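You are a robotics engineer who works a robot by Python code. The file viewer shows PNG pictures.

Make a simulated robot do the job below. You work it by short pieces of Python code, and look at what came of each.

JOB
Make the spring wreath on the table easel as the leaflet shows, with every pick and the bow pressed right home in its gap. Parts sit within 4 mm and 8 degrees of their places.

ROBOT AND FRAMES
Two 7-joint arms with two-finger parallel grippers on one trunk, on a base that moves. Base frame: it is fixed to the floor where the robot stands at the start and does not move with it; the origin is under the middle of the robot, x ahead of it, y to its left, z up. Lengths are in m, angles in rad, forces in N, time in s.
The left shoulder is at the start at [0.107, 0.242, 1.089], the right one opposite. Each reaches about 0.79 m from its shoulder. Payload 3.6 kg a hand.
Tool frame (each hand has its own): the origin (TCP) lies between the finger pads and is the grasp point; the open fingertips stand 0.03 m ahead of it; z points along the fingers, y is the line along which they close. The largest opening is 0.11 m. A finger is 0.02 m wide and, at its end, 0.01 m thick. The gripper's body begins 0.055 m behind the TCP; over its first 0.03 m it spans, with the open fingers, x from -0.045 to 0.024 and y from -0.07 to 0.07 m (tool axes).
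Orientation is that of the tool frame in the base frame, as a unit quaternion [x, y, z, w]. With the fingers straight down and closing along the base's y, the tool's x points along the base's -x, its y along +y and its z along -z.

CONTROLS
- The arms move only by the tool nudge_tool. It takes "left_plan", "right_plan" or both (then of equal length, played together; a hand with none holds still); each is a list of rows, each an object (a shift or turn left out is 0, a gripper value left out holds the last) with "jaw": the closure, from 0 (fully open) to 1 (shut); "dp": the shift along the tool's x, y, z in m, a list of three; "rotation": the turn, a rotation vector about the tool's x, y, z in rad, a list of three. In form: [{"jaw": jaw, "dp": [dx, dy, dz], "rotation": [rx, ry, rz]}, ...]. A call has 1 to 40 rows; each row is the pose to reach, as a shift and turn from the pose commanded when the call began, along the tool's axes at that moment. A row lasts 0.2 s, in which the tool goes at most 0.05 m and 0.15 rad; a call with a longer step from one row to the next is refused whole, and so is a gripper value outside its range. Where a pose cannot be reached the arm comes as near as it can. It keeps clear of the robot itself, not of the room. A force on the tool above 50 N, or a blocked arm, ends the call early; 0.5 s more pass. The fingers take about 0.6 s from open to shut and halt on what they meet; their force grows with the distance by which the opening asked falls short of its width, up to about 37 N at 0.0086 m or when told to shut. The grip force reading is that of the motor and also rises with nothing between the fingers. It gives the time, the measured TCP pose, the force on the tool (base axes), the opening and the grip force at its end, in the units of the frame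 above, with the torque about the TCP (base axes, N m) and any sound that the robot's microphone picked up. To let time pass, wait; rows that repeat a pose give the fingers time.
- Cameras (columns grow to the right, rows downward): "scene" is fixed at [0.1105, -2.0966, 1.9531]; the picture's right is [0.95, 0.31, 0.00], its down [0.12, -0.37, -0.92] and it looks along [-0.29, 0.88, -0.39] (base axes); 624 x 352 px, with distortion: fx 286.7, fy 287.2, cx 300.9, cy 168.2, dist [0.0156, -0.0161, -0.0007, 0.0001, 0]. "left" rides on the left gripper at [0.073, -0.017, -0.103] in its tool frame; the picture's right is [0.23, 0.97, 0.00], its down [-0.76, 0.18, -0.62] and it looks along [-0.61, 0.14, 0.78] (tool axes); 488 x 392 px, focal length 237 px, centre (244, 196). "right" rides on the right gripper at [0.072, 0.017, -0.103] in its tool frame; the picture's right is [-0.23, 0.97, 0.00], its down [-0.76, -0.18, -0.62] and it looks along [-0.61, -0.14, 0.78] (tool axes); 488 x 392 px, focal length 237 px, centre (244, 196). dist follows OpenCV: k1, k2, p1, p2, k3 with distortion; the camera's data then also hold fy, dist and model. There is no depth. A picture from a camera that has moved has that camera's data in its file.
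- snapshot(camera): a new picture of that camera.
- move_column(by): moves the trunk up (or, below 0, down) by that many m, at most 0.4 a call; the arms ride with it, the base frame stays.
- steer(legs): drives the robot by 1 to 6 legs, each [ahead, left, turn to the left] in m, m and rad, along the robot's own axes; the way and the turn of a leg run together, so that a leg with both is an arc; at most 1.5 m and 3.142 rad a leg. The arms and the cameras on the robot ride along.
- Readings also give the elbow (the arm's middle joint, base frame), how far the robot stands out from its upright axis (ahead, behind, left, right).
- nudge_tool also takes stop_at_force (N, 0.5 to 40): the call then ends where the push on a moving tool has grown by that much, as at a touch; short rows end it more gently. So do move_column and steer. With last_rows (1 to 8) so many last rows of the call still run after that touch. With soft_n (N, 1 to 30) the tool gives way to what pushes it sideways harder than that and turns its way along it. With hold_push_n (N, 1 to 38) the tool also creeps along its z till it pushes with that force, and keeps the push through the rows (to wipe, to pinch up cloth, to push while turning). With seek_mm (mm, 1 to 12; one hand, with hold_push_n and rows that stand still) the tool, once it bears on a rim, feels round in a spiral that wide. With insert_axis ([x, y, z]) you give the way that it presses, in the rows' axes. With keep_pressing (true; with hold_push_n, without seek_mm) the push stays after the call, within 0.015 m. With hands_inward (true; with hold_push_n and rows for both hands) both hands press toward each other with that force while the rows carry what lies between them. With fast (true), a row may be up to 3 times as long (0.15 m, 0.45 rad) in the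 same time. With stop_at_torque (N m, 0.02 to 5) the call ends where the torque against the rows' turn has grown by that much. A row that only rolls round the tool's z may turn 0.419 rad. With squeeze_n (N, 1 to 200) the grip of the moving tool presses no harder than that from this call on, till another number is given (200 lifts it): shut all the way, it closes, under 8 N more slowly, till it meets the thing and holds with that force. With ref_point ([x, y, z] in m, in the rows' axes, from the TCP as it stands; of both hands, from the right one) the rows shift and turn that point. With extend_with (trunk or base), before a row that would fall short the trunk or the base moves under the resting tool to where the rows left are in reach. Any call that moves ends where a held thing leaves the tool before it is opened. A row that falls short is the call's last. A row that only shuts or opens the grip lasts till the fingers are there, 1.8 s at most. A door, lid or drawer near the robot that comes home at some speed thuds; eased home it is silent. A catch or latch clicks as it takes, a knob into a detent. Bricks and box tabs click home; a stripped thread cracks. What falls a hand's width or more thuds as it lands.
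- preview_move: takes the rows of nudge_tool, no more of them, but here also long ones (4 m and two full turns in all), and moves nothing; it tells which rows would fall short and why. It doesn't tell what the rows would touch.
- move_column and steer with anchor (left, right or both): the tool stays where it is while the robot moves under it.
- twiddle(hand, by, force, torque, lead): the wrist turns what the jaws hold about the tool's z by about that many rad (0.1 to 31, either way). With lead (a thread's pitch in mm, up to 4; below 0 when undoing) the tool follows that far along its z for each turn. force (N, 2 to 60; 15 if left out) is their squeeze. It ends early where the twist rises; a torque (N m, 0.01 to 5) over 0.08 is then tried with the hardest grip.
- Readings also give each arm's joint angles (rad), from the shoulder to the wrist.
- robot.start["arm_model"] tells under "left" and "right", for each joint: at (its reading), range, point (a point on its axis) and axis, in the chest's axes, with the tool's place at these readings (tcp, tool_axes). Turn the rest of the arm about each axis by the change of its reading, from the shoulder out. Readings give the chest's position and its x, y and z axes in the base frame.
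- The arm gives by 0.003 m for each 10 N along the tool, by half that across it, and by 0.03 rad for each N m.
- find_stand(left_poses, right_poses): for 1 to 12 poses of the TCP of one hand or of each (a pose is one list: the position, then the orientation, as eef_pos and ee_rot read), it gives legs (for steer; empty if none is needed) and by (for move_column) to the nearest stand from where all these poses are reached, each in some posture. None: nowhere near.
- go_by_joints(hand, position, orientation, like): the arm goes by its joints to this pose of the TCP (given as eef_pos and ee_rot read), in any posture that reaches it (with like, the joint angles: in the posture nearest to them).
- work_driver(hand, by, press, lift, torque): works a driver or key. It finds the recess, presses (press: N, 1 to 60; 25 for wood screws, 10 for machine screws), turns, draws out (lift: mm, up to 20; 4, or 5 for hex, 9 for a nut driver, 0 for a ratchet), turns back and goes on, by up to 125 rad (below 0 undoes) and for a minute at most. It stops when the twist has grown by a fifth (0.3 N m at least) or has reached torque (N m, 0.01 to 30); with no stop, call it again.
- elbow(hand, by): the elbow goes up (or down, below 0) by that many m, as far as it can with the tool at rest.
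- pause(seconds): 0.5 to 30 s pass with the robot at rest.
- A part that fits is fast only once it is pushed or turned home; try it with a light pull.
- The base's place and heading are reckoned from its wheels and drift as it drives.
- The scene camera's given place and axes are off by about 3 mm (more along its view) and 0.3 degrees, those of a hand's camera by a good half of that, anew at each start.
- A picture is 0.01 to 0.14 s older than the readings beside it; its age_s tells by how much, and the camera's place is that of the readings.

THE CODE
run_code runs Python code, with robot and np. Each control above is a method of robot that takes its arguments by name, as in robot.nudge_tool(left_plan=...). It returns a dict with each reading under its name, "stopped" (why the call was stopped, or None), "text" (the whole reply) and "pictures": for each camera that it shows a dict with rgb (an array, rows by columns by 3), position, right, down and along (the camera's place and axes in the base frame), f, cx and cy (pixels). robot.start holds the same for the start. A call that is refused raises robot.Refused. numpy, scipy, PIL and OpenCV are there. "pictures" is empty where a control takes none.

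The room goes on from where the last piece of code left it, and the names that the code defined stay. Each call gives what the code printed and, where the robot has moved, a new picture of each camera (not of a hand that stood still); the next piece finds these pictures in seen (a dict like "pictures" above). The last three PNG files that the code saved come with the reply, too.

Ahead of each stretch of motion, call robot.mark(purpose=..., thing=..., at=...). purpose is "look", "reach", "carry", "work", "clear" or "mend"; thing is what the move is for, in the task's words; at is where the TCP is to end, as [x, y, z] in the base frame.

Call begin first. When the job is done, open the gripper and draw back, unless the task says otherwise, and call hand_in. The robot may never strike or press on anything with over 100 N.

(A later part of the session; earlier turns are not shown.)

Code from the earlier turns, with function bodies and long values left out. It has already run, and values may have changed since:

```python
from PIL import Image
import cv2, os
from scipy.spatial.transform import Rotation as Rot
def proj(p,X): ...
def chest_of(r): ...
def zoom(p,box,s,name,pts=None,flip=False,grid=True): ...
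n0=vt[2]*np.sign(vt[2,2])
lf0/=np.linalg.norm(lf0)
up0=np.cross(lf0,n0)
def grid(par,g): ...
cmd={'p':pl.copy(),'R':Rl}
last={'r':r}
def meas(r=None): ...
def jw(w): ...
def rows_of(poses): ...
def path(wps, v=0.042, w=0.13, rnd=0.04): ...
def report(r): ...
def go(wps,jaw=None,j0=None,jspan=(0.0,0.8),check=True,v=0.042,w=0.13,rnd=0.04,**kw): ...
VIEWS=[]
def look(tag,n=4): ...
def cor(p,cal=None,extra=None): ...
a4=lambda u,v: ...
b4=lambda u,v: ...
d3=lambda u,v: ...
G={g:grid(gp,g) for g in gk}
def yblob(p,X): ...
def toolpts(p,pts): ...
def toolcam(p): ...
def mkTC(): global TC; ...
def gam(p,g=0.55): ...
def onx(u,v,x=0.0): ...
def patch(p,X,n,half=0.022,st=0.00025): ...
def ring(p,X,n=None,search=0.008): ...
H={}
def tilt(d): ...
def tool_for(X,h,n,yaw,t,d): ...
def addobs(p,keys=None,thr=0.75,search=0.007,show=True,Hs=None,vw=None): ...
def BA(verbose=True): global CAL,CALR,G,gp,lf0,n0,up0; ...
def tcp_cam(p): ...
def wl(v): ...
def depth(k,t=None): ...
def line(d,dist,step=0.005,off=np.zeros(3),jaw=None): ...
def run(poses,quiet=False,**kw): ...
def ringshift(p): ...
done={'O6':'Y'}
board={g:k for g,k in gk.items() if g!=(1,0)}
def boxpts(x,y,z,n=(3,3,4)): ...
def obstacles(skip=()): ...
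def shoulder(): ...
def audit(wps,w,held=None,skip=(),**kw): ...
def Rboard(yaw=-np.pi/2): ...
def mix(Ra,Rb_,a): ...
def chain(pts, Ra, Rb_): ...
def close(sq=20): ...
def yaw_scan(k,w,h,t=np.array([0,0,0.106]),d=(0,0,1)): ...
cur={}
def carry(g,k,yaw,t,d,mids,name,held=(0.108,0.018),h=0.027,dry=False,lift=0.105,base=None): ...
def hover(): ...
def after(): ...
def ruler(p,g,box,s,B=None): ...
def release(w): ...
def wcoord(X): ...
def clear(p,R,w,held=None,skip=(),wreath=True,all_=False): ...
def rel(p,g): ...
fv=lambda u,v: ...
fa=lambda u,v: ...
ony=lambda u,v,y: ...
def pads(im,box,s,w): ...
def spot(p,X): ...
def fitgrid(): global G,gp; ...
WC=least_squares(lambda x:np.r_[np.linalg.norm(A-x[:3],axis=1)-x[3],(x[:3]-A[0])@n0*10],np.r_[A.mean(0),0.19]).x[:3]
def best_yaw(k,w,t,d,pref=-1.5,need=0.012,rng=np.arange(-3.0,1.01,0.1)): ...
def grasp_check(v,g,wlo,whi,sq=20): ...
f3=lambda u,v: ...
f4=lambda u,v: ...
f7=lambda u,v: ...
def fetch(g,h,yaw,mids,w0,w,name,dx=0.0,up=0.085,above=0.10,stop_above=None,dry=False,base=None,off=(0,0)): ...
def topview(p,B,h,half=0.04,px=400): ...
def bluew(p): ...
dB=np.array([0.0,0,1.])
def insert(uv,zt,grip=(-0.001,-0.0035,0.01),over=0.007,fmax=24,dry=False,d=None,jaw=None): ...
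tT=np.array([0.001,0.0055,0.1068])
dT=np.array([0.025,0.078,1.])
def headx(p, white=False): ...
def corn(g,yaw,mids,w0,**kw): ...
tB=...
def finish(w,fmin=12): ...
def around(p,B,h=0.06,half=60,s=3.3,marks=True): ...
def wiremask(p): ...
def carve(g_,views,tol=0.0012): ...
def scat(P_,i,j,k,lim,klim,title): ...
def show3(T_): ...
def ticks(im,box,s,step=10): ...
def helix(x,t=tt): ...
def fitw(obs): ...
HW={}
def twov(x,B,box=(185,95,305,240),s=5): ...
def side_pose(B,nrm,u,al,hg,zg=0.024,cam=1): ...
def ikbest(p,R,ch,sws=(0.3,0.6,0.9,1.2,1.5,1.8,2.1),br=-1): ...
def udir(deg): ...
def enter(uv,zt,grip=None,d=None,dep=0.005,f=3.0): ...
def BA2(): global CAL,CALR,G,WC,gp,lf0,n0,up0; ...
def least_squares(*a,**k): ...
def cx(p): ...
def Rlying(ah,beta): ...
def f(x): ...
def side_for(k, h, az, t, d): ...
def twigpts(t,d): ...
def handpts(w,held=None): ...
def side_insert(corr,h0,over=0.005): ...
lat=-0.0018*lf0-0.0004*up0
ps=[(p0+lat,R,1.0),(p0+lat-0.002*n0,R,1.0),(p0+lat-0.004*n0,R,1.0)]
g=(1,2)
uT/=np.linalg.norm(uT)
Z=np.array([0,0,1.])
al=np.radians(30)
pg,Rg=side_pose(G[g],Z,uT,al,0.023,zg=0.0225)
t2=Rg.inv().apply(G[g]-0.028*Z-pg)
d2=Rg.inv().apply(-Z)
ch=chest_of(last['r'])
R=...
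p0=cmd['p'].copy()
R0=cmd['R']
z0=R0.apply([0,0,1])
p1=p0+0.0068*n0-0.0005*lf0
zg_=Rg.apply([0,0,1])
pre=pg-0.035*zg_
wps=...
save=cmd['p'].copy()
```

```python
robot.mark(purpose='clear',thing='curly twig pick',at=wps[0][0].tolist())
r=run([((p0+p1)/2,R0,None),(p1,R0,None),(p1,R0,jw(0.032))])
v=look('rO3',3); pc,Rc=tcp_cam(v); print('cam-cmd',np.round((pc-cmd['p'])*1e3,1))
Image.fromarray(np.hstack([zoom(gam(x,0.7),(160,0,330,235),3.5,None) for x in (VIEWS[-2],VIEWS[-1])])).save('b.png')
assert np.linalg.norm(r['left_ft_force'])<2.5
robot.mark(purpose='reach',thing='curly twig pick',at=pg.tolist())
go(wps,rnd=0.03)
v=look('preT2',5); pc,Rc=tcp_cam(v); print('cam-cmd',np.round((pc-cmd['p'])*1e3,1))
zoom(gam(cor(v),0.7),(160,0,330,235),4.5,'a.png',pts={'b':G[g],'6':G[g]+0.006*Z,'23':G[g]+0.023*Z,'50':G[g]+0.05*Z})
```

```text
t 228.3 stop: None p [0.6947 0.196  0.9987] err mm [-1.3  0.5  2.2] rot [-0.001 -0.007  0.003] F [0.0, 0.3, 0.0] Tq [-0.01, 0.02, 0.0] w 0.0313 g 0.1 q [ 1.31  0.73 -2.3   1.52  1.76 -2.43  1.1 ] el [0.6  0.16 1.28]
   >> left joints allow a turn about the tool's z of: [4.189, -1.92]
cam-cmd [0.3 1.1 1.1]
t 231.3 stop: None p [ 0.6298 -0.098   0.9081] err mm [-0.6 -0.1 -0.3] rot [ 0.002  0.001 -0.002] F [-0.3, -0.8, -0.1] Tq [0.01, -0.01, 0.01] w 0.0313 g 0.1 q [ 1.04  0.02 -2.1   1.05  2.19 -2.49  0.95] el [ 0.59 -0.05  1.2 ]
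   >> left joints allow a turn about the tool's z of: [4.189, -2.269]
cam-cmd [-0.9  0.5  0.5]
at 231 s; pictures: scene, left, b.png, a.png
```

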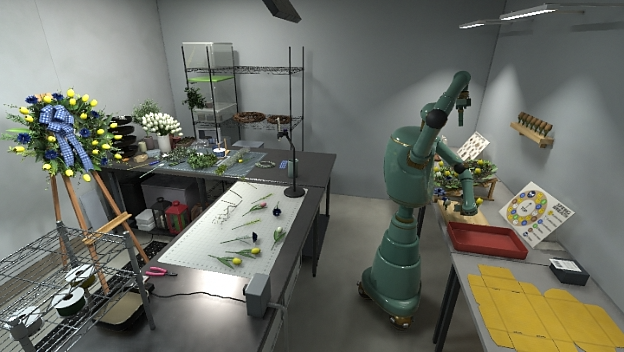

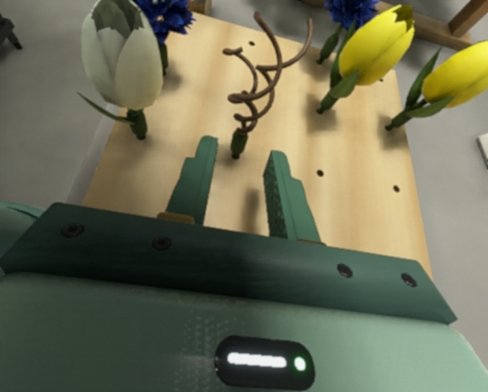

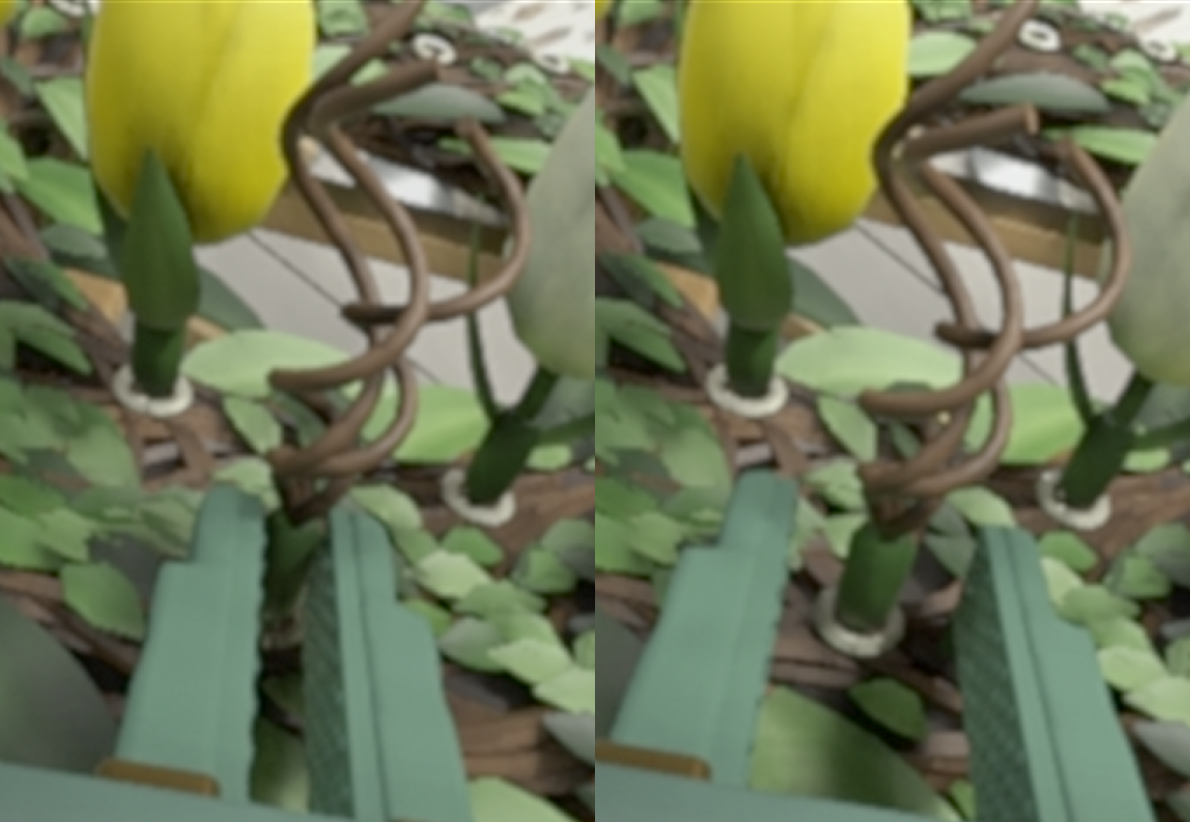

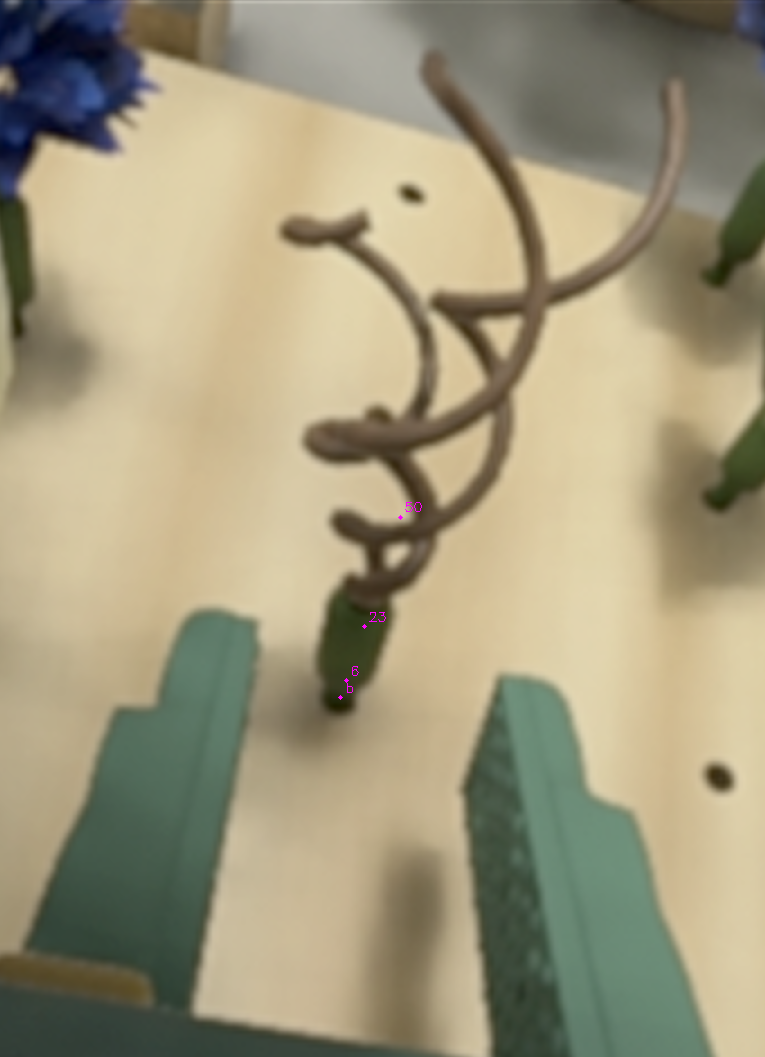

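```python
ps=[(pre+(pg-pre)*f,Rg,None) for f in (0.45,0.8,1.0)]
r=run(ps)
assert not r['stopped'] and np.linalg.norm(r['left_ft_force'])<2.5
v1=look('atT2',3)
r=close(200)
v2=look('gT2',5); pc,Rc=tcp_cam(v2); print('cam-cmd',np.round((pc-cmd['p'])*1e3,1))
pm=(pc+meas()[0]+cmd['p'])/3
print('hole in tool',cmd['R'].inv().apply(G[g]-pm))
Image.fromarray(np.hstack([zoom(gam(cor(x),0.7),(160,0,330,235),3.5,None,pts={'b':G[g],'23':G[g]+0.023*Z}) for x in (v1,v2)])).save('b.png')
```

```text
t 232.3 stop: None p [ 0.6271 -0.0688  0.8915] err mm [-0.8 -1.2  0.6] rot [ 0.004 -0.    -0.003] F [-0.1, 0.6, -0.3] Tq [-0.02, 0.01, 0.03] w 0.0313 g 0.2 q [ 1.01  0.09 -2.08  1.08  2.08 -2.44  0.9 ] el [ 0.59 -0.03  1.19]
   >> left joints allow a turn about the tool's z of: [4.014, -2.269]
t 232.9 stop: None p [ 0.6266 -0.0693  0.8915] err mm [-1.3 -1.7  0.6] rot [ 0.004  0.001 -0.004] F [0.9, 0.4, 1.1] Tq [-0.02, -0.03, -0.01] w 0.0104 g 37.3 q [ 1.    0.09 -2.09  1.08  2.08 -2.44  0.9 ] el [ 0.59 -0.03  1.19]
   >> left joints allow a turn about the tool's z of: [4.014, -2.269]
cam-cmd [-1.  -0.7  1.3]
hole in tool [-0.0201  0.0008  0.0349]
at 233 s; pictures: scene, left, b.png
```

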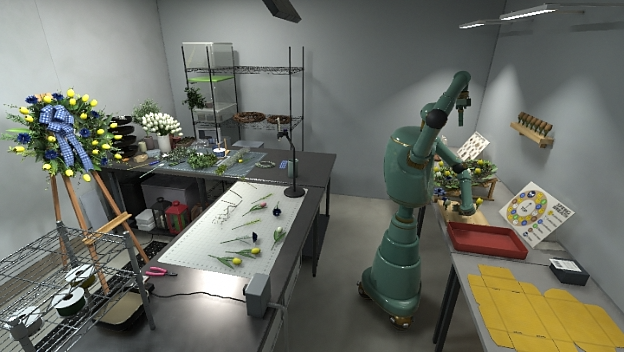

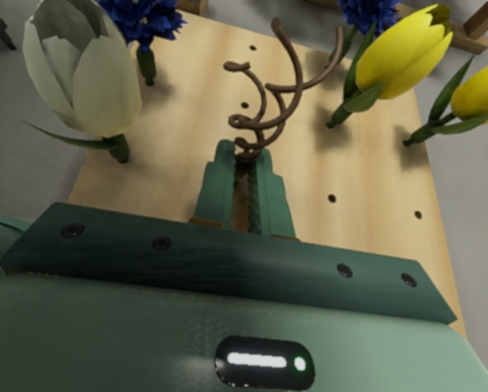

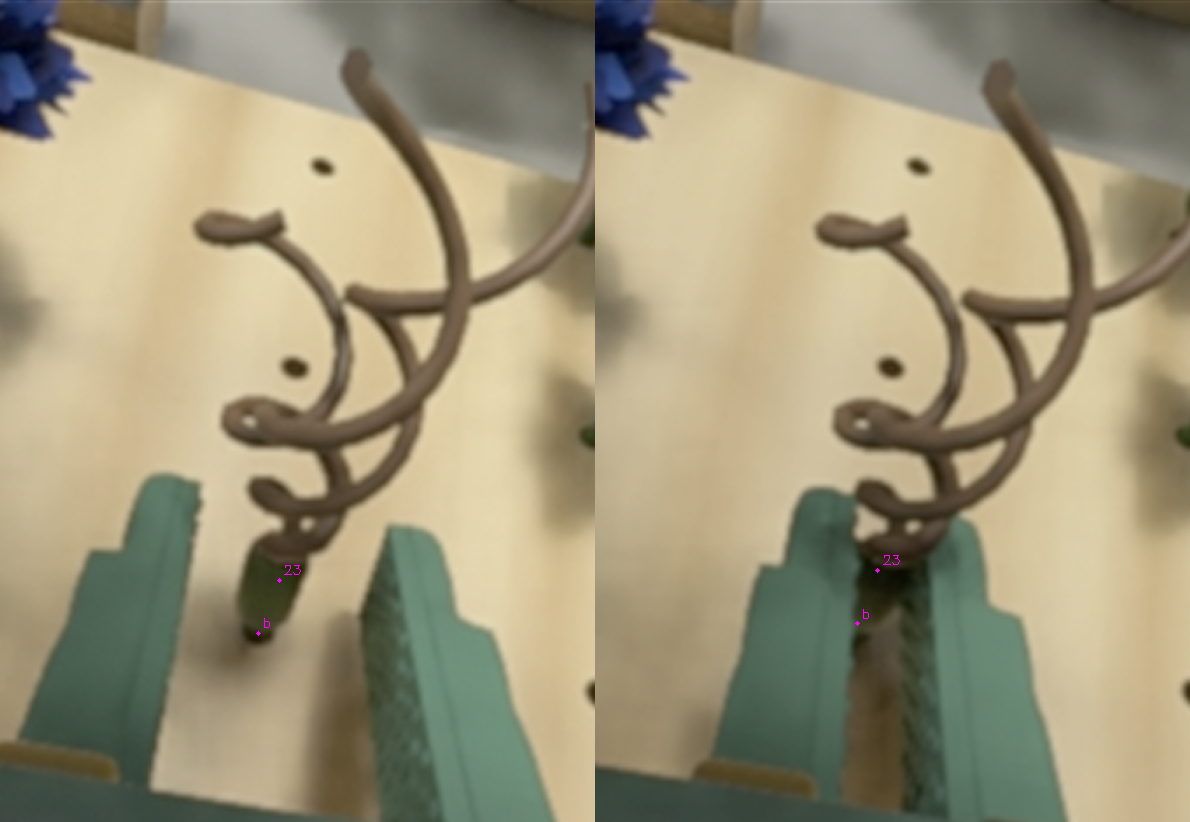

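```python
pc,Rc=tcp_cam(v1); hz=Rc.inv().apply(G[g]-pc); print(hz)
d2=cmd['R'].inv().apply(-Z); d2[1]=0; t2=np.array([hz[0],0,hz[2]])+0.028*d2; print(t2,d2)
h0=0.016
ph,Rh=side_for('O8',h0,-80,t2,d2)
p0=cmd['p'].copy(); R0=cmd['R']
board.pop(g,None)
wps=[(p0+[0,0,0.045],R0)]+chain([p0+[0,0,0.15],np.array([0.63,0.12,1.17]),np.array([0.62,0.40,1.17]),ph+0.05*n0],R0,Rh)+[(ph,Rh)]
audit(wps,0.0104,held=twigpts(t2,d2),rnd=0.03); go(wps,check='only',rnd=0.03)
pe,Re=side_for('O8',-0.042,-80,t2,d2)
go(wps+[(pe,Re)],check='only',rnd=0.03)
```

```text
[-0.0218  0.0005  0.033 ]
[-0.046  0.     0.047] [-0.866  0.     0.5  ]
24 rows; wrist-shoulder 0.316 0.556 clear [(0.023, 'wreath'), (0.011, 'wreath')]
24 every row is in reach
25 every row is in reach
at 233 s; pictures: scene
```

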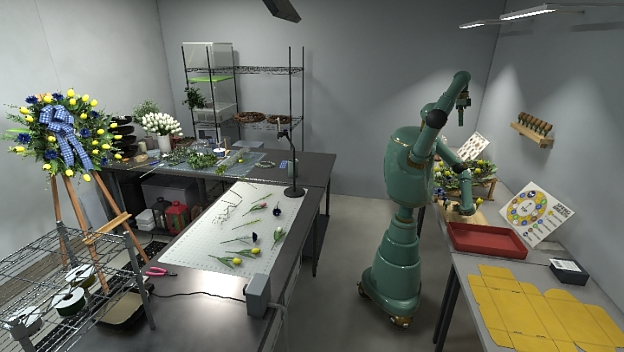

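```python
for vv in (v1,v2):
    c=cor(vv); pc,Rc=tcp_cam(vv); es=[]
    for gg in [(1,3),(1,4),(2,2),(3,2)]:
        x=spot(c,G[gg]); 
        if x is not None: es.append(x-G[gg]); print(gg,np.round((x-G[gg])*1e3,1))
    # translation-only fit of the camera
    from scipy.optimize import least_squares
    obs=[(G[gg],proj(c,spot(c,G[gg]))) for gg in [(1,3),(1,4),(2,2),(3,2)]]
    def res(x):
        return np.r_[np.concatenate([proj(c,X-x)-uv for X,uv in obs])/0.4,x/0.001]
    x=least_squares(res,np.zeros(3),x_scale=1e-3).x
    print('cam shift',np.round(x*1e3,1),'hole in tool',np.round(Rc.inv().apply(G[g]-pc-x)*1e3,1))
```

```text
(1, 3) [ 1.3 -0.2  0. ]
(1, 4) [-0.5  1.3  0. ]
(2, 2) [-0.1  0.8  0. ]
(3, 2) [0.1 0.8 0. ]
cam shift [-0.3 -0.8  0.3] hole in tool [-21.6   0.8  33.8]
(1, 3) [-0.3 -1.   0. ]
(1, 4) [-0.4 -0.6  0. ]
(2, 2) [-0.1 -1.4  0. ]
(3, 2) [-0.  -1.4  0. ]
cam shift [ 0.3  1.4 -0.4] hole in tool [-21.2   0.5  33.7]
at 233 s; pictures: none, as the robot has not moved
```

```python
t2=np.array([-0.0214,0,0.0337])+0.028*d2
ph,Rh=side_for('O8',h0,-80,t2,d2)
wps=[(p0+[0,0,0.045],R0)]+chain([p0+[0,0,0.15],np.array([0.63,0.12,1.17]),np.array([0.62,0.40,1.17]),ph+0.05*n0],R0,Rh)+[(ph,Rh)]
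robot.mark(purpose='carry',thing='curly twig pick',at=(ph-(h0+0.033)*n0).tolist())
go(wps,rnd=0.03); cur.update(k='O8',t=t2,d=d2,name='curly twig pick')
v=look('sO8',6); cur['v']=v; pc,Rc=tcp_cam(v); print('cam-cmd',wl(pc-cmd['p']),'rings',ringshift(v)); print('tip',wl(pc+Rc.apply(t2)-H['O8']),depth('O8',t2))
Image.fromarray(np.hstack([zoom(gam(cor(x),0.7),(180,0,350,235),3.5,None,pts=pp) for x,pp in ((v2,None),(v,{'H':H['O8'],'t':pc+Rc.apply(t2)}))])).save('b.png')
```

```text
t 238.1 stop: None p [0.644  0.5731 1.0518] err mm [-1.2 -0.9  0.2] rot [ 0.006 -0.001 -0.004] F [0.5, -0.7, -0.6] Tq [0.0, -0.01, 0.01] w 0.0103 g 37.5 q [ 1.41  1.4  -2.28  1.02  1.   -1.07 -0.21] el [0.45 0.3  1.34]
   >> left joints allow a turn about the tool's z of: [2.793, -3.142]
cam-cmd [-0.3 -0.7  1.1] rings {}
tip [-0.2 -0.4 17.1] [-0.9 -0.6 16.8]
at 238 s; pictures: scene, left, b.png
```

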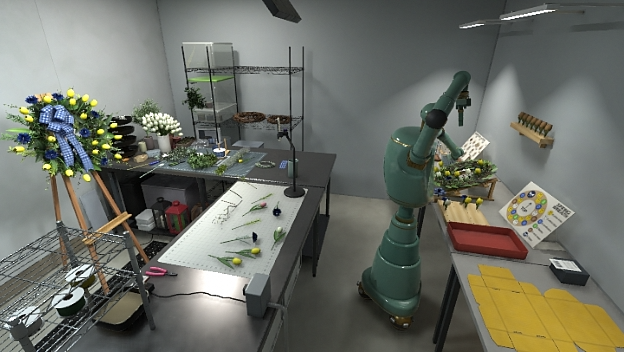

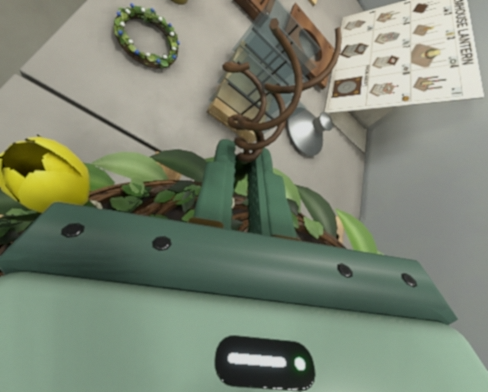

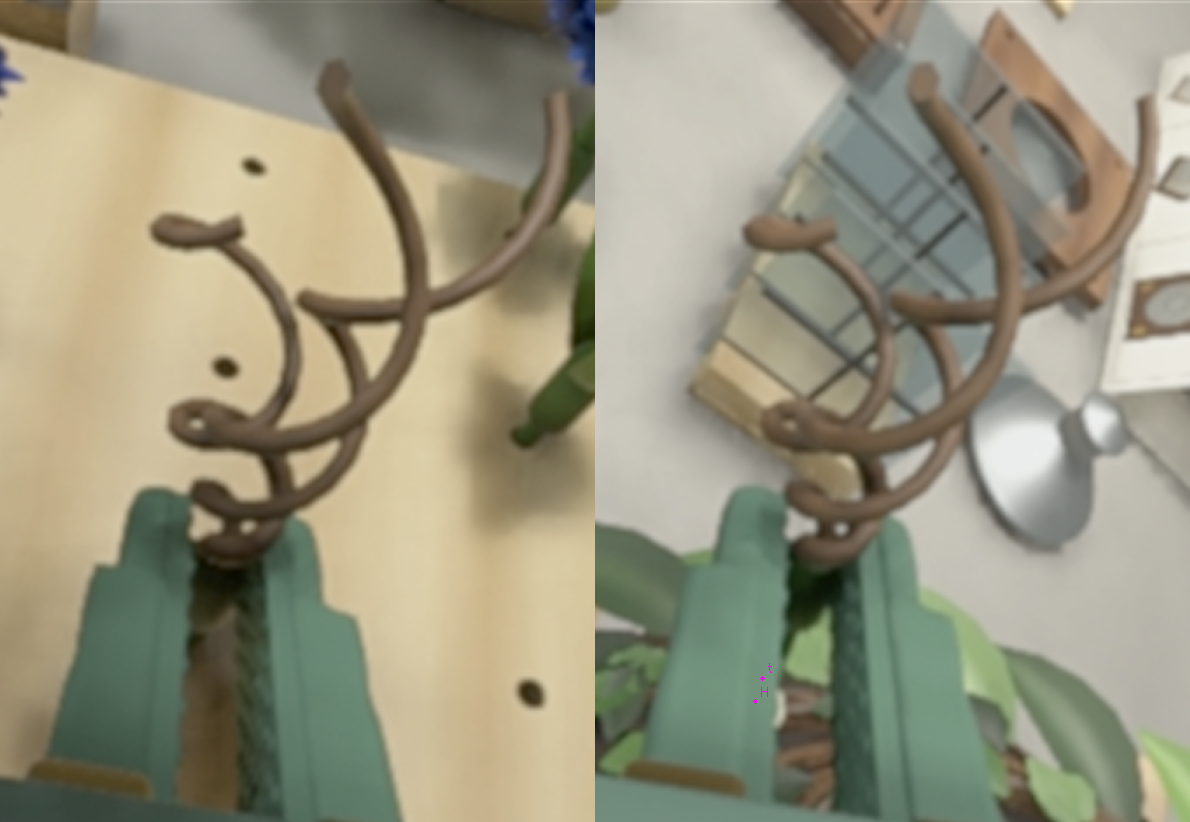

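```python
ts=np.linspace(0,1,80)
W_=[helix(HW[k_],ts) for k_ in 'ABC']
Rb_=Rg.inv()
def twig_in_tool(x):
    Rl=Rot.from_rotvec(x[:3]); c0=np.array([0,0,0.0213]); base=np.array([-0.0214,0.0,0.0337])
    return [c0+x[3:6]+Rl.apply(base+Rb_.apply(w)-c0) for w in W_]
def ovl(vv,x):
    box=(180,0,350,235); s=3.5; im=zoom(gam(cor(vv),0.7),box,s,None)
    for w in twig_in_tool(x): cv2.polylines(im,[((proj(TC,w)-box[:2])*s).astype(np.int32)],False,(255,0,255),1)
    return im
Image.fromarray(np.hstack([ovl(v1,np.zeros(6)),ovl(v2,np.zeros(6))])).save('b.png')
```

```text
at 238 s; pictures: b.png
```

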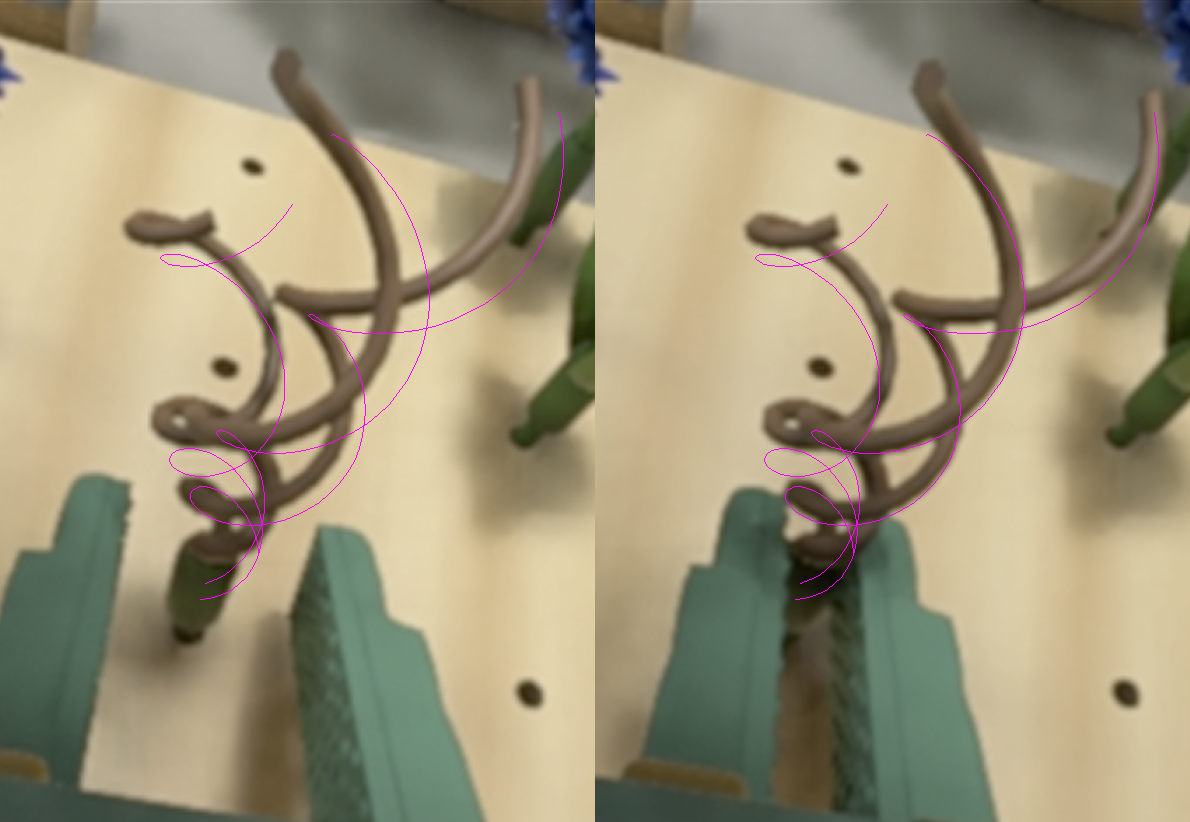

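```python
ok=side_insert((0.0003,0.0004),0.017,over=0.008); print(ok)
```

```text
t 239.6 stop: None p [0.655  0.5741 1.0339] err mm [ 0.6 -1.1  2.3] rot [ 0.005  0.001 -0.002] F [-0.4, -0.7, -0.1] Tq [-0.07, 0.02, -0.05] w 0.0103 g 37.0 q [ 1.24  1.31 -2.18  0.9   1.03 -1.   -0.23] el [0.47 0.28 1.32]
   >> left joints allow a turn about the tool's z of: [2.793, -3.316]
tip [ 1.8 -0.5 -4. ] F [-0.4567 -0.6653  0.094 ]
t 241.6 stop: None p [0.6653 0.5745 1.006 ] err mm [-4.1 -1.9  8.2] rot [0.01  0.007 0.002] F [-8.7, -7.0, 8.5] Tq [-0.11, 0.23, 0.11] w 0.0104 g 36.6 q [ 1.07  1.14 -2.16  0.62  1.17 -0.87 -0.32] el [0.5  0.26 1.28]
   >> left joints allow a turn about the tool's z of: [2.618, -3.316]
   >> heard: snap
depth mm 35.3 33.6 F [-5.  -6.3 11.5] rings {}
True
at 242 s; pictures: scene, left, b.png
```

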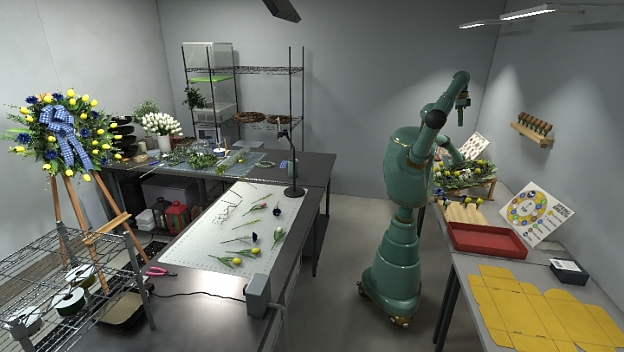

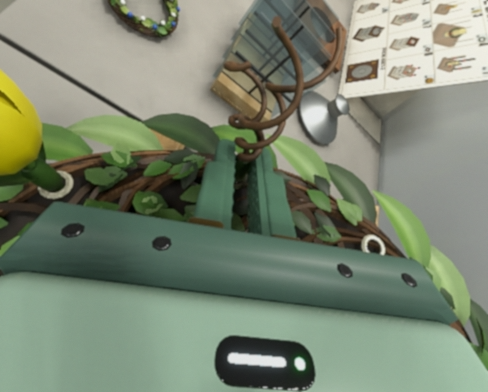

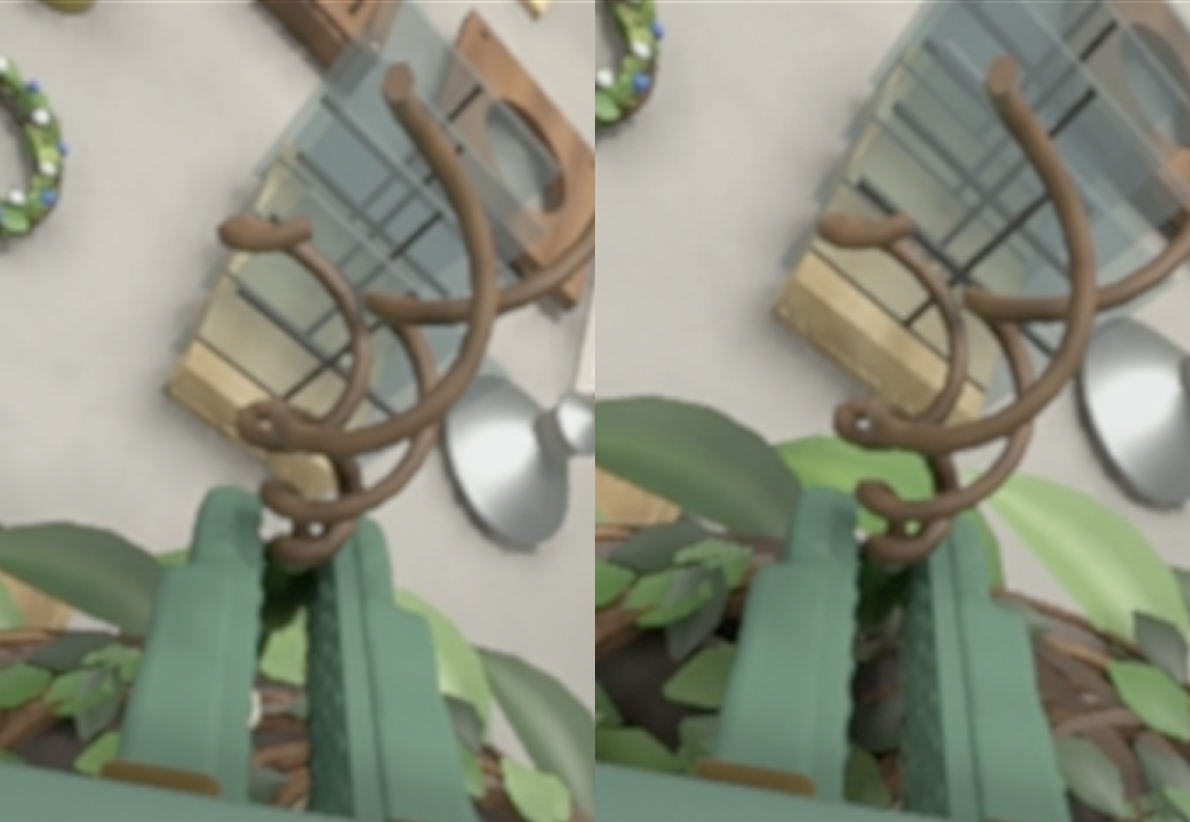

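```python
done['O8']='T'
sh=shoulder(); ch=chest_of(last['r']); print(sh)
print(tT,dT,tB,dB)
for k in ['I6','I7','I8','O9','O0','bow']:
    for hh in (0.09,-0.04):
        p,R=tool_for(H[k],hh,n0,-1.5,tT,dT); print(k,hh,np.round(p,3),round(np.linalg.norm(p-0.19*R.apply([0,0,1])-sh),3),ikbest(p,R,ch))
```

```text
[0.3359 0.0053 1.3712]
[0.001  0.0055 0.1068] [0.025 0.078 1.   ] [0.0005 0.     0.0917] [0. 0. 1.]
I6 0.09 [0.521 0.473 1.121] 0.488 [(0.59, 0.6, [-0.4, 0.8, 1.3, 1.5, 1.8, -2.3, -1.5])]
I6 -0.04 [0.574 0.477 1.003] 0.537 [(0.97, 0.6, [-0.2, 0.8, 1.0, 1.1, 1.4, -1.8, -1.8])]
I7 0.09 [0.572 0.529 1.146] 0.553 [(0.66, 1.5, [1.9, 1.9, -1.9, 1.0, 2.1, -1.5, -1.8])]
I7 -0.04 [0.625 0.533 1.027] 0.597 [(0.44, 1.5, [0.1, 1.3, -0.1, 0.5, 2.1, -1.3, -2.2])]
I8 0.09 [0.642 0.546 1.178] 0.592 [(0.54, 1.2, [0.2, 1.4, 0.2, 0.6, 2.0, -1.7, -1.9])]
I8 -0.04 [0.695 0.55  1.059] 0.633 []
O9 0.09 [0.693 0.583 1.201] 0.647 []
O9 -0.04 [0.745 0.587 1.083] 0.685 []
O0 0.09 [0.807 0.419 1.246] 0.583 [(0.67, 1.5, [1.8, 1.3, -1.7, 0.7, 2.2, -1.6, -1.4])]
O0 -0.04 [0.86  0.423 1.128] 0.625 []
bow 0.09 [0.759 0.509 1.228] 0.619 []
bow -0.04 [0.812 0.513 1.11 ] 0.659 []
at 242 s; pictures: none, as the robot has not moved
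```

```python
def fetch(g,h,yaw,mids,w0,w,name,dx=0.0,up=0.085,above=0.10,stop_above=None,dry=False,base=None,off=(0,0),first=None):
    B=G[g] if base is None else base
    Rg_=Rboard(yaw); pg=B+[dx,0,h]+Rg_.apply([off[0],off[1],0])
    wps=chain([cmd['p']+up*n0 if first is None else first]+[np.array(m) for m in mids]+[pg+[0,0,above]],cmd['R'],Rg_)
    wps+=[(pg+[0,0,stop_above or 0],Rg_)]
    audit(wps,w,skip=(g,cur['k'],'bowp' if base is not None else None),rnd=0.03)
    if dry: go(wps,check='only',rnd=0.03); return wps
    robot.mark(purpose='reach',thing=name,at=pg.tolist())
    go(wps,jaw=jw(w),j0=jw(w0),jspan=(0.3,0.6),rnd=0.03)
    v=look('pre%s'%(g,)); pc,Rc=tcp_cam(v); print('cam-cmd',np.round((pc-cmd['p'])*1e3,1)); return v
p0=cmd['p'].copy(); R0=cmd['R']; z0=R0.apply([0,0,1]); p1=p0+0.8*(meas()[0]-p0)
first=p1-0.06*z0+0.012*n0
robot.mark(purpose='clear',thing='curly twig pick',at=first.tolist())
r=run([((p0+p1)/2,R0,None),(p1,R0,None),(p1,R0,jw(0.032))])
v=look('rO8',4); pc,Rc=tcp_cam(v); print('cam-cmd',np.round((pc-cmd['p'])*1e3,1),ringshift(v))
Image.fromarray(np.hstack([zoom(gam(x,0.7),(180,0,350,235),3.5,None) for x in (VIEWS[-2],VIEWS[-1])])).save('b.png')
wps=fetch((2,4),0.064,np.radians(-50),[(0.62,0.42,1.14),(0.65,0.22,1.14)],0.032,0.066,'cornflower pick',off=(-0.002,0.0005),above=0.125,dry=True,first=first)
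audit(wps,0.032,skip=((2,4),),rnd=0.03)
```

```text
t 242.9 stop: None p [0.6657 0.5748 1.0045] err mm [-0.4 -0.1  0.1] rot [ 0.001 -0.004  0.002] F [-0.2, 0.1, 0.9] Tq [0.0, 0.0, 0.0] w 0.0328 g 0.0 q [ 1.1   1.17 -2.16  0.68  1.13 -0.89 -0.29] el [0.5  0.26 1.29]
   >> left joints allow a turn about the tool's z of: [2.618, -3.316]
cam-cmd [0.7 1.  1.2] {}
19 rows; wrist-shoulder 0.359 0.574 clear [(0.008, 'wreath'), (0.004, 'O3'), (0.013, 'O3'), (0.018, (2, 3)), (0.014, 'wreath'), (0.009, 'wreath')]
19 every row is in reach
19 rows; wrist-shoulder 0.359 0.574 clear [(-0.003, 'O8'), (0.006, 'O8'), (0.019, 'O3'), (0.001, 'O3'), (0.014, 'O3'), (0.018, (2, 3)), (0.014, 'wreath'), (0.009, 'wreath')]
at 243 s; pictures: scene, left, b.png
```

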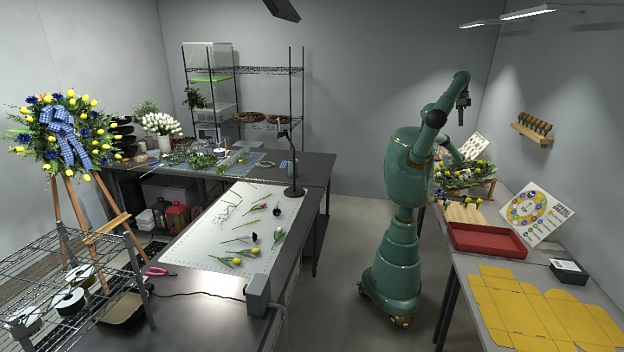

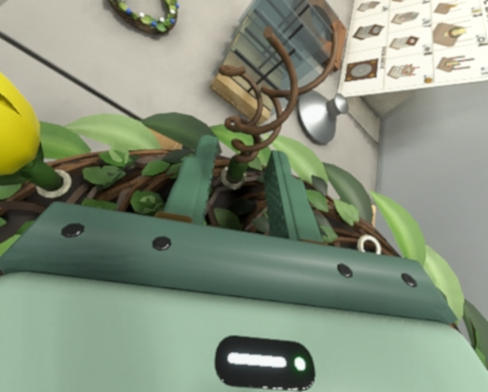

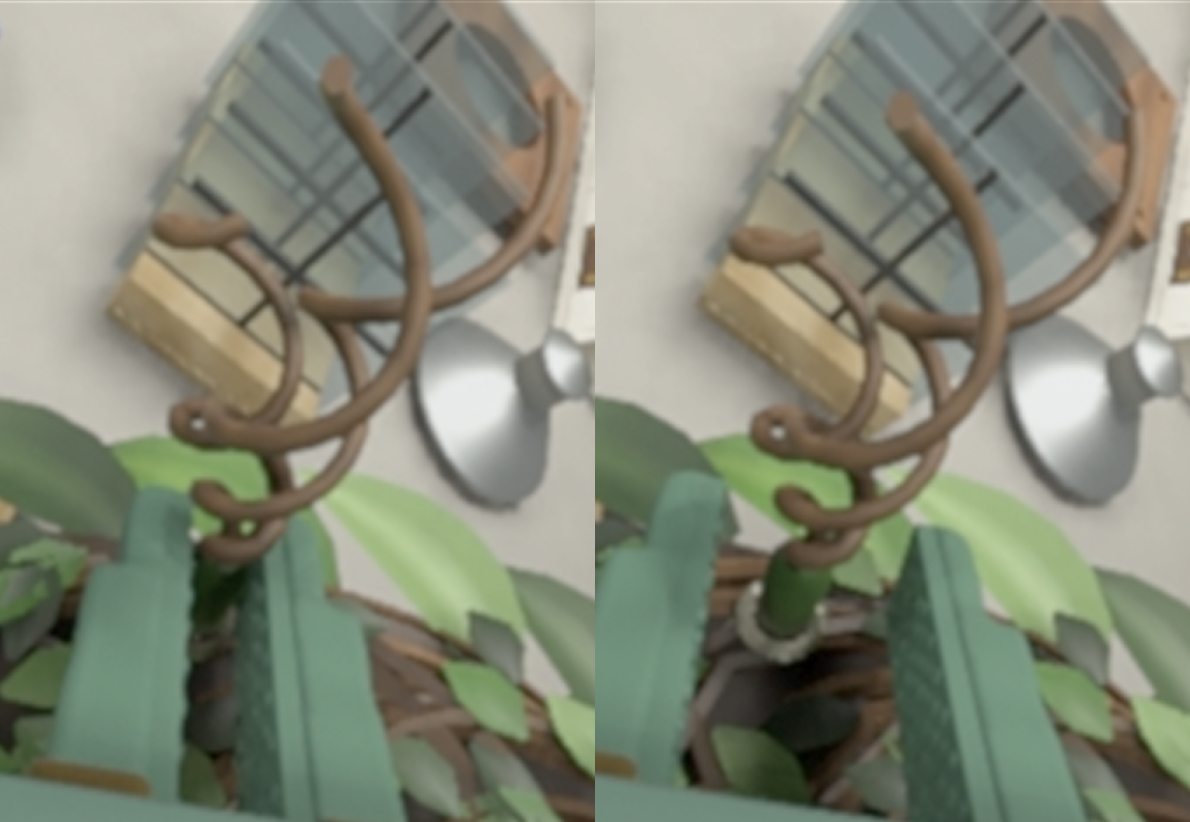

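```python
for yw in (-50,-60,-40,-70,-30):
    Rg_=Rboard(np.radians(yw)); pg=G[(2,4)]+[0,0,0.064]
    print(yw,[clear(pg+[0,0,dz],Rg_,0.066,skip=((2,4),),all_=True)[:2] for dz in (0,0.04,0.08,0.12)])
wps=fetch((2,4),0.064,np.radians(-50),[(0.62,0.42,1.16),(0.66,0.19,1.17)],0.032,0.066,'cornflower pick',off=(-0.002,0.0005),above=0.15,dry=True,first=first)
```

```text
-50 [[(0.008, 'wreath'), (0.02, (2, 3))], [(0.02, (2, 3)), (0.027, 'O3')], [(0.023, 'O3'), (0.026, (2, 3))], [(0.049, 'O3'), (0.052, 'wreath')]]
-60 [[(0.013, 'O3'), (0.015, 'wreath')], [(0.015, 'O3'), (0.026, (2, 3))], [(0.009, 'O3'), (0.031, (2, 3))], [(0.041, 'O3'), (0.054, 'wreath')]]
-40 [[(0.006, 'wreath'), (0.011, (2, 3))], [(0.011, (2, 3)), (0.026, 'wreath')], [(0.021, (2, 3)), (0.031, 'wreath')], [(0.051, 'wreath'), (0.054, 'O3')]]
-70 [[(0.003, 'O3'), (0.021, (2, 3))], [(0.004, 'O3'), (0.032, (2, 3))], [(0.003, 'O3'), (0.036, (2, 3))], [(0.035, 'O3'), (0.057, 'wreath')]]
-30 [[(0.002, (2, 3)), (0.009, 'wreath')], [(0.002, (2, 3)), (0.024, 'wreath')], [(0.017, (2, 3)), (0.031, 'wreath')], [(0.044, 'O3'), (0.052, 'wreath')]]
20 rows; wrist-shoulder 0.355 0.574 clear [(0.008, 'wreath'), (0.018, (2, 3)), (0.014, 'wreath'), (0.009, 'wreath')]
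20 every row is in reach
at 243 s; pictures: scene
```

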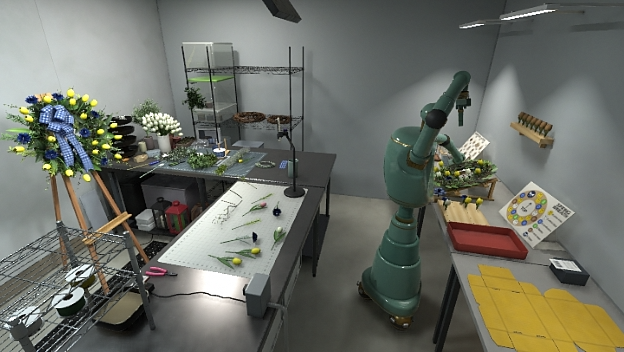

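```python
g=(2,4)
tB=corn(g,np.radians(-55),[(0.62,0.42,1.16),(0.66,0.19,1.17)],0.032,first=first) if False else None
def corn(g,yaw,mids,w0,above=0.125,**kw):
    v=fetch(g,0.064,yaw,mids,w0,0.066,'cornflower pick',off=(-0.002,0.0005),above=above,**kw)
    r=last['r']; assert not r['stopped'] and np.linalg.norm(r['left_ft_force'])<2.5
    r=run([(cmd['p'].copy(),cmd['R'],jw(0.028))],squeeze_n=15)
    v2=look('g%s'%(g,),3); pc,Rc=tcp_cam(v2); hz=Rc.inv().apply(G[g]-pc); print('hole in tool',hz)
    Image.fromarray(np.hstack([zoom(gam(x,0.7),(160,90,330,235),3.4,None) for x in (v,v2)])).save('c.png')
    assert r['left_grip_force']>3
    return np.array([0.0005,0.0,hz[2]+0.0267])
tB=corn(g,np.radians(-55),[(0.62,0.42,1.16),(0.66,0.19,1.17)],0.032,above=0.15,first=first); print(tB)
```

```text
20 rows; wrist-shoulder 0.354 0.574 clear [(0.008, 'wreath'), (0.018, 'O3'), (0.021, (2, 3)), (0.015, 'wreath'), (0.013, 'wreath')]
t 247.3 stop: None p [0.6907 0.0924 0.9216] err mm [-1.3  0.3  0.9] rot [ 0.004 -0.002  0.002] F [-0.8, 0.0, -0.4] Tq [-0.01, 0.0, 0.03] w 0.0657 g 0.1 q [ 1.12  1.1  -1.81  1.68  1.53 -1.11  0.29] el [0.52 0.25 1.29]
   >> left joints allow a turn about the tool's z of: [3.142, -2.618]
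cam-cmd [-1.   0.1  1.9]
t 249.3 stop: None p [0.6911 0.0926 0.9216] err mm [-0.9  0.5  0.9] rot [ 0.004 -0.002 -0.006] F [-0.1, 0.8, 0.9] Tq [-0.02, 0.02, -0.03] w 0.0392 g 9.9 q [ 1.12  1.1  -1.8   1.68  1.53 -1.12  0.28] el [0.52 0.25 1.29]
   >> left joints allow a turn about the tool's z of: [3.142, -2.618]
hole in tool [ 0.0016 -0.0006  0.067 ]
[0.0005 0.     0.0937]
at 249 s; pictures: scene, left, c.png
```

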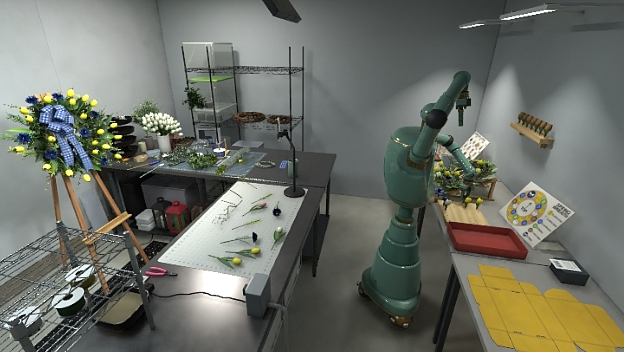

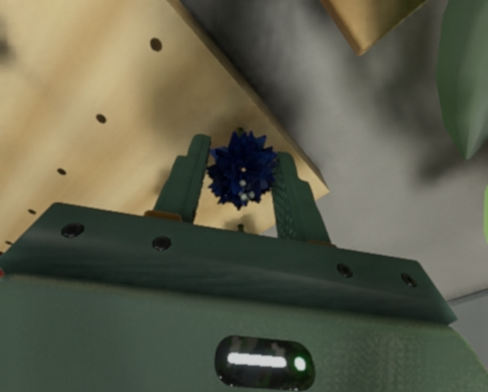

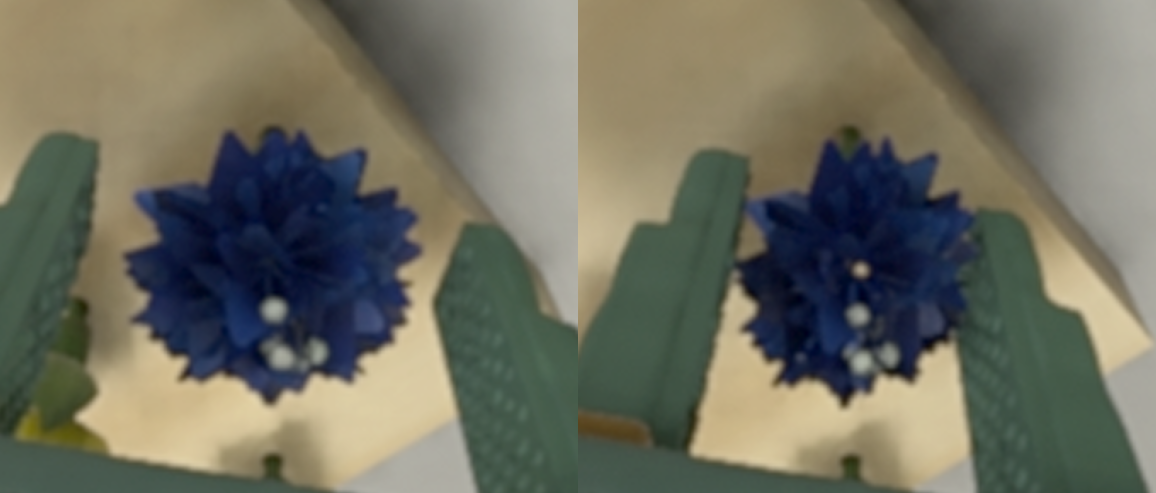

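```python
tB=np.array([0.0005,0,0.092])
y=best_yaw('I6',0.058,tB,dB,pref=-0.9,need=0.015)
p,R=tool_for(H['I6'],-0.033,n0,y,tB,dB); print(clear(p,R,0.058,all_=True))
carry(g,'I6',y,tB,dB,[(0.66,0.18,1.18),(0.58,0.38,1.17),0.07],'cornflower pick',held=(0.093,0.027),lift=0.19,dry=True)
```

```text
yaw -2.0 clear 0.015
[(0.014, 'I5'), (0.016, 'O6'), (0.019, 'O7')]
20 rows; wrist-shoulder 0.344 0.503 clear [(0.016, 'wreath'), (0.018, (2, 3)), (0.018, 'O3'), (0.001, 'O3'), (0.005, 'O3'), (0.023, 'I3'), (0.019, 'O6'), (0.018, 'O6')]
20 every row is in reach
at 249 s; pictures: scene
```

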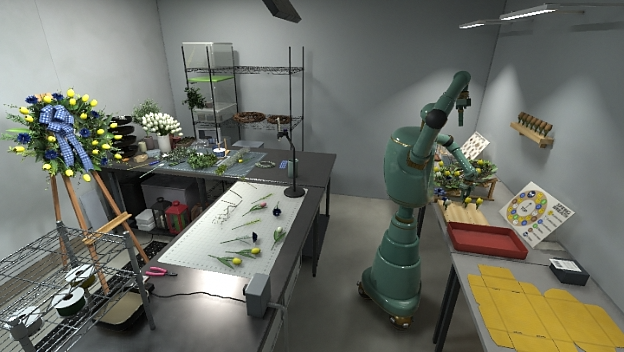

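```python
carry(g,'I6',y,tB,dB,[(0.63,0.13,1.185),(0.56,0.38,1.18),0.07],'cornflower pick',held=(0.093,0.027),lift=0.19,dry=True)
```

```text
20 rows; wrist-shoulder 0.3 0.503 clear [(0.016, 'wreath'), (0.018, (2, 3)), (0.02, 'O3'), (0.019, 'O6'), (0.018, 'O6')]
20 every row is in reach
at 249 s; pictures: scene
```

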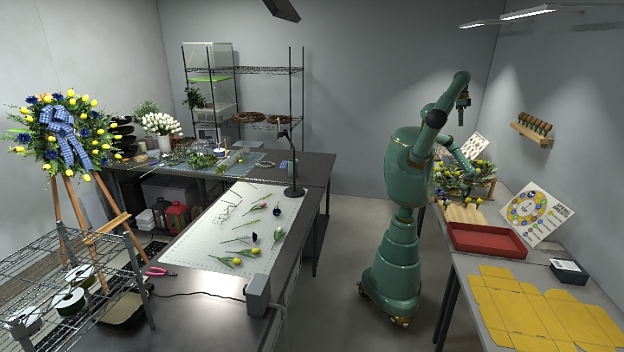

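```python
carry(g,'I6',y,tB,dB,[(0.63,0.13,1.185),(0.56,0.38,1.18),0.07],'cornflower pick',held=(0.093,0.027),lift=0.19)
```

```text
20 rows; wrist-shoulder 0.3 0.503 clear [(0.016, 'wreath'), (0.018, (2, 3)), (0.02, 'O3'), (0.019, 'O6'), (0.018, 'O6')]
t 253.8 stop: None p [0.5489 0.4744 1.0504] err mm [-1.3  0.9  1.4] rot [ 0.003 -0.004 -0.002] F [0.4, 0.1, -0.3] Tq [0.01, 0.0, 0.02] w 0.0297 g 7.2 q [ 2.33  2.27 -2.09  1.37  1.76 -1.42 -2.27] el [0.25 0.28 1.24]
   >> left joints allow a turn about the tool's z of: [0.698, -5.934]
ring seen minus model [ 1.   0.5 -0. ] 0.92 others {'I6': [1.0, 0.5], 'I7': [1.0, 0.5]}
tip rel ring [-1.5  1.9 28.6] tip px [240.885  119.5379]
at 254 s; pictures: scene, left, a.png
```

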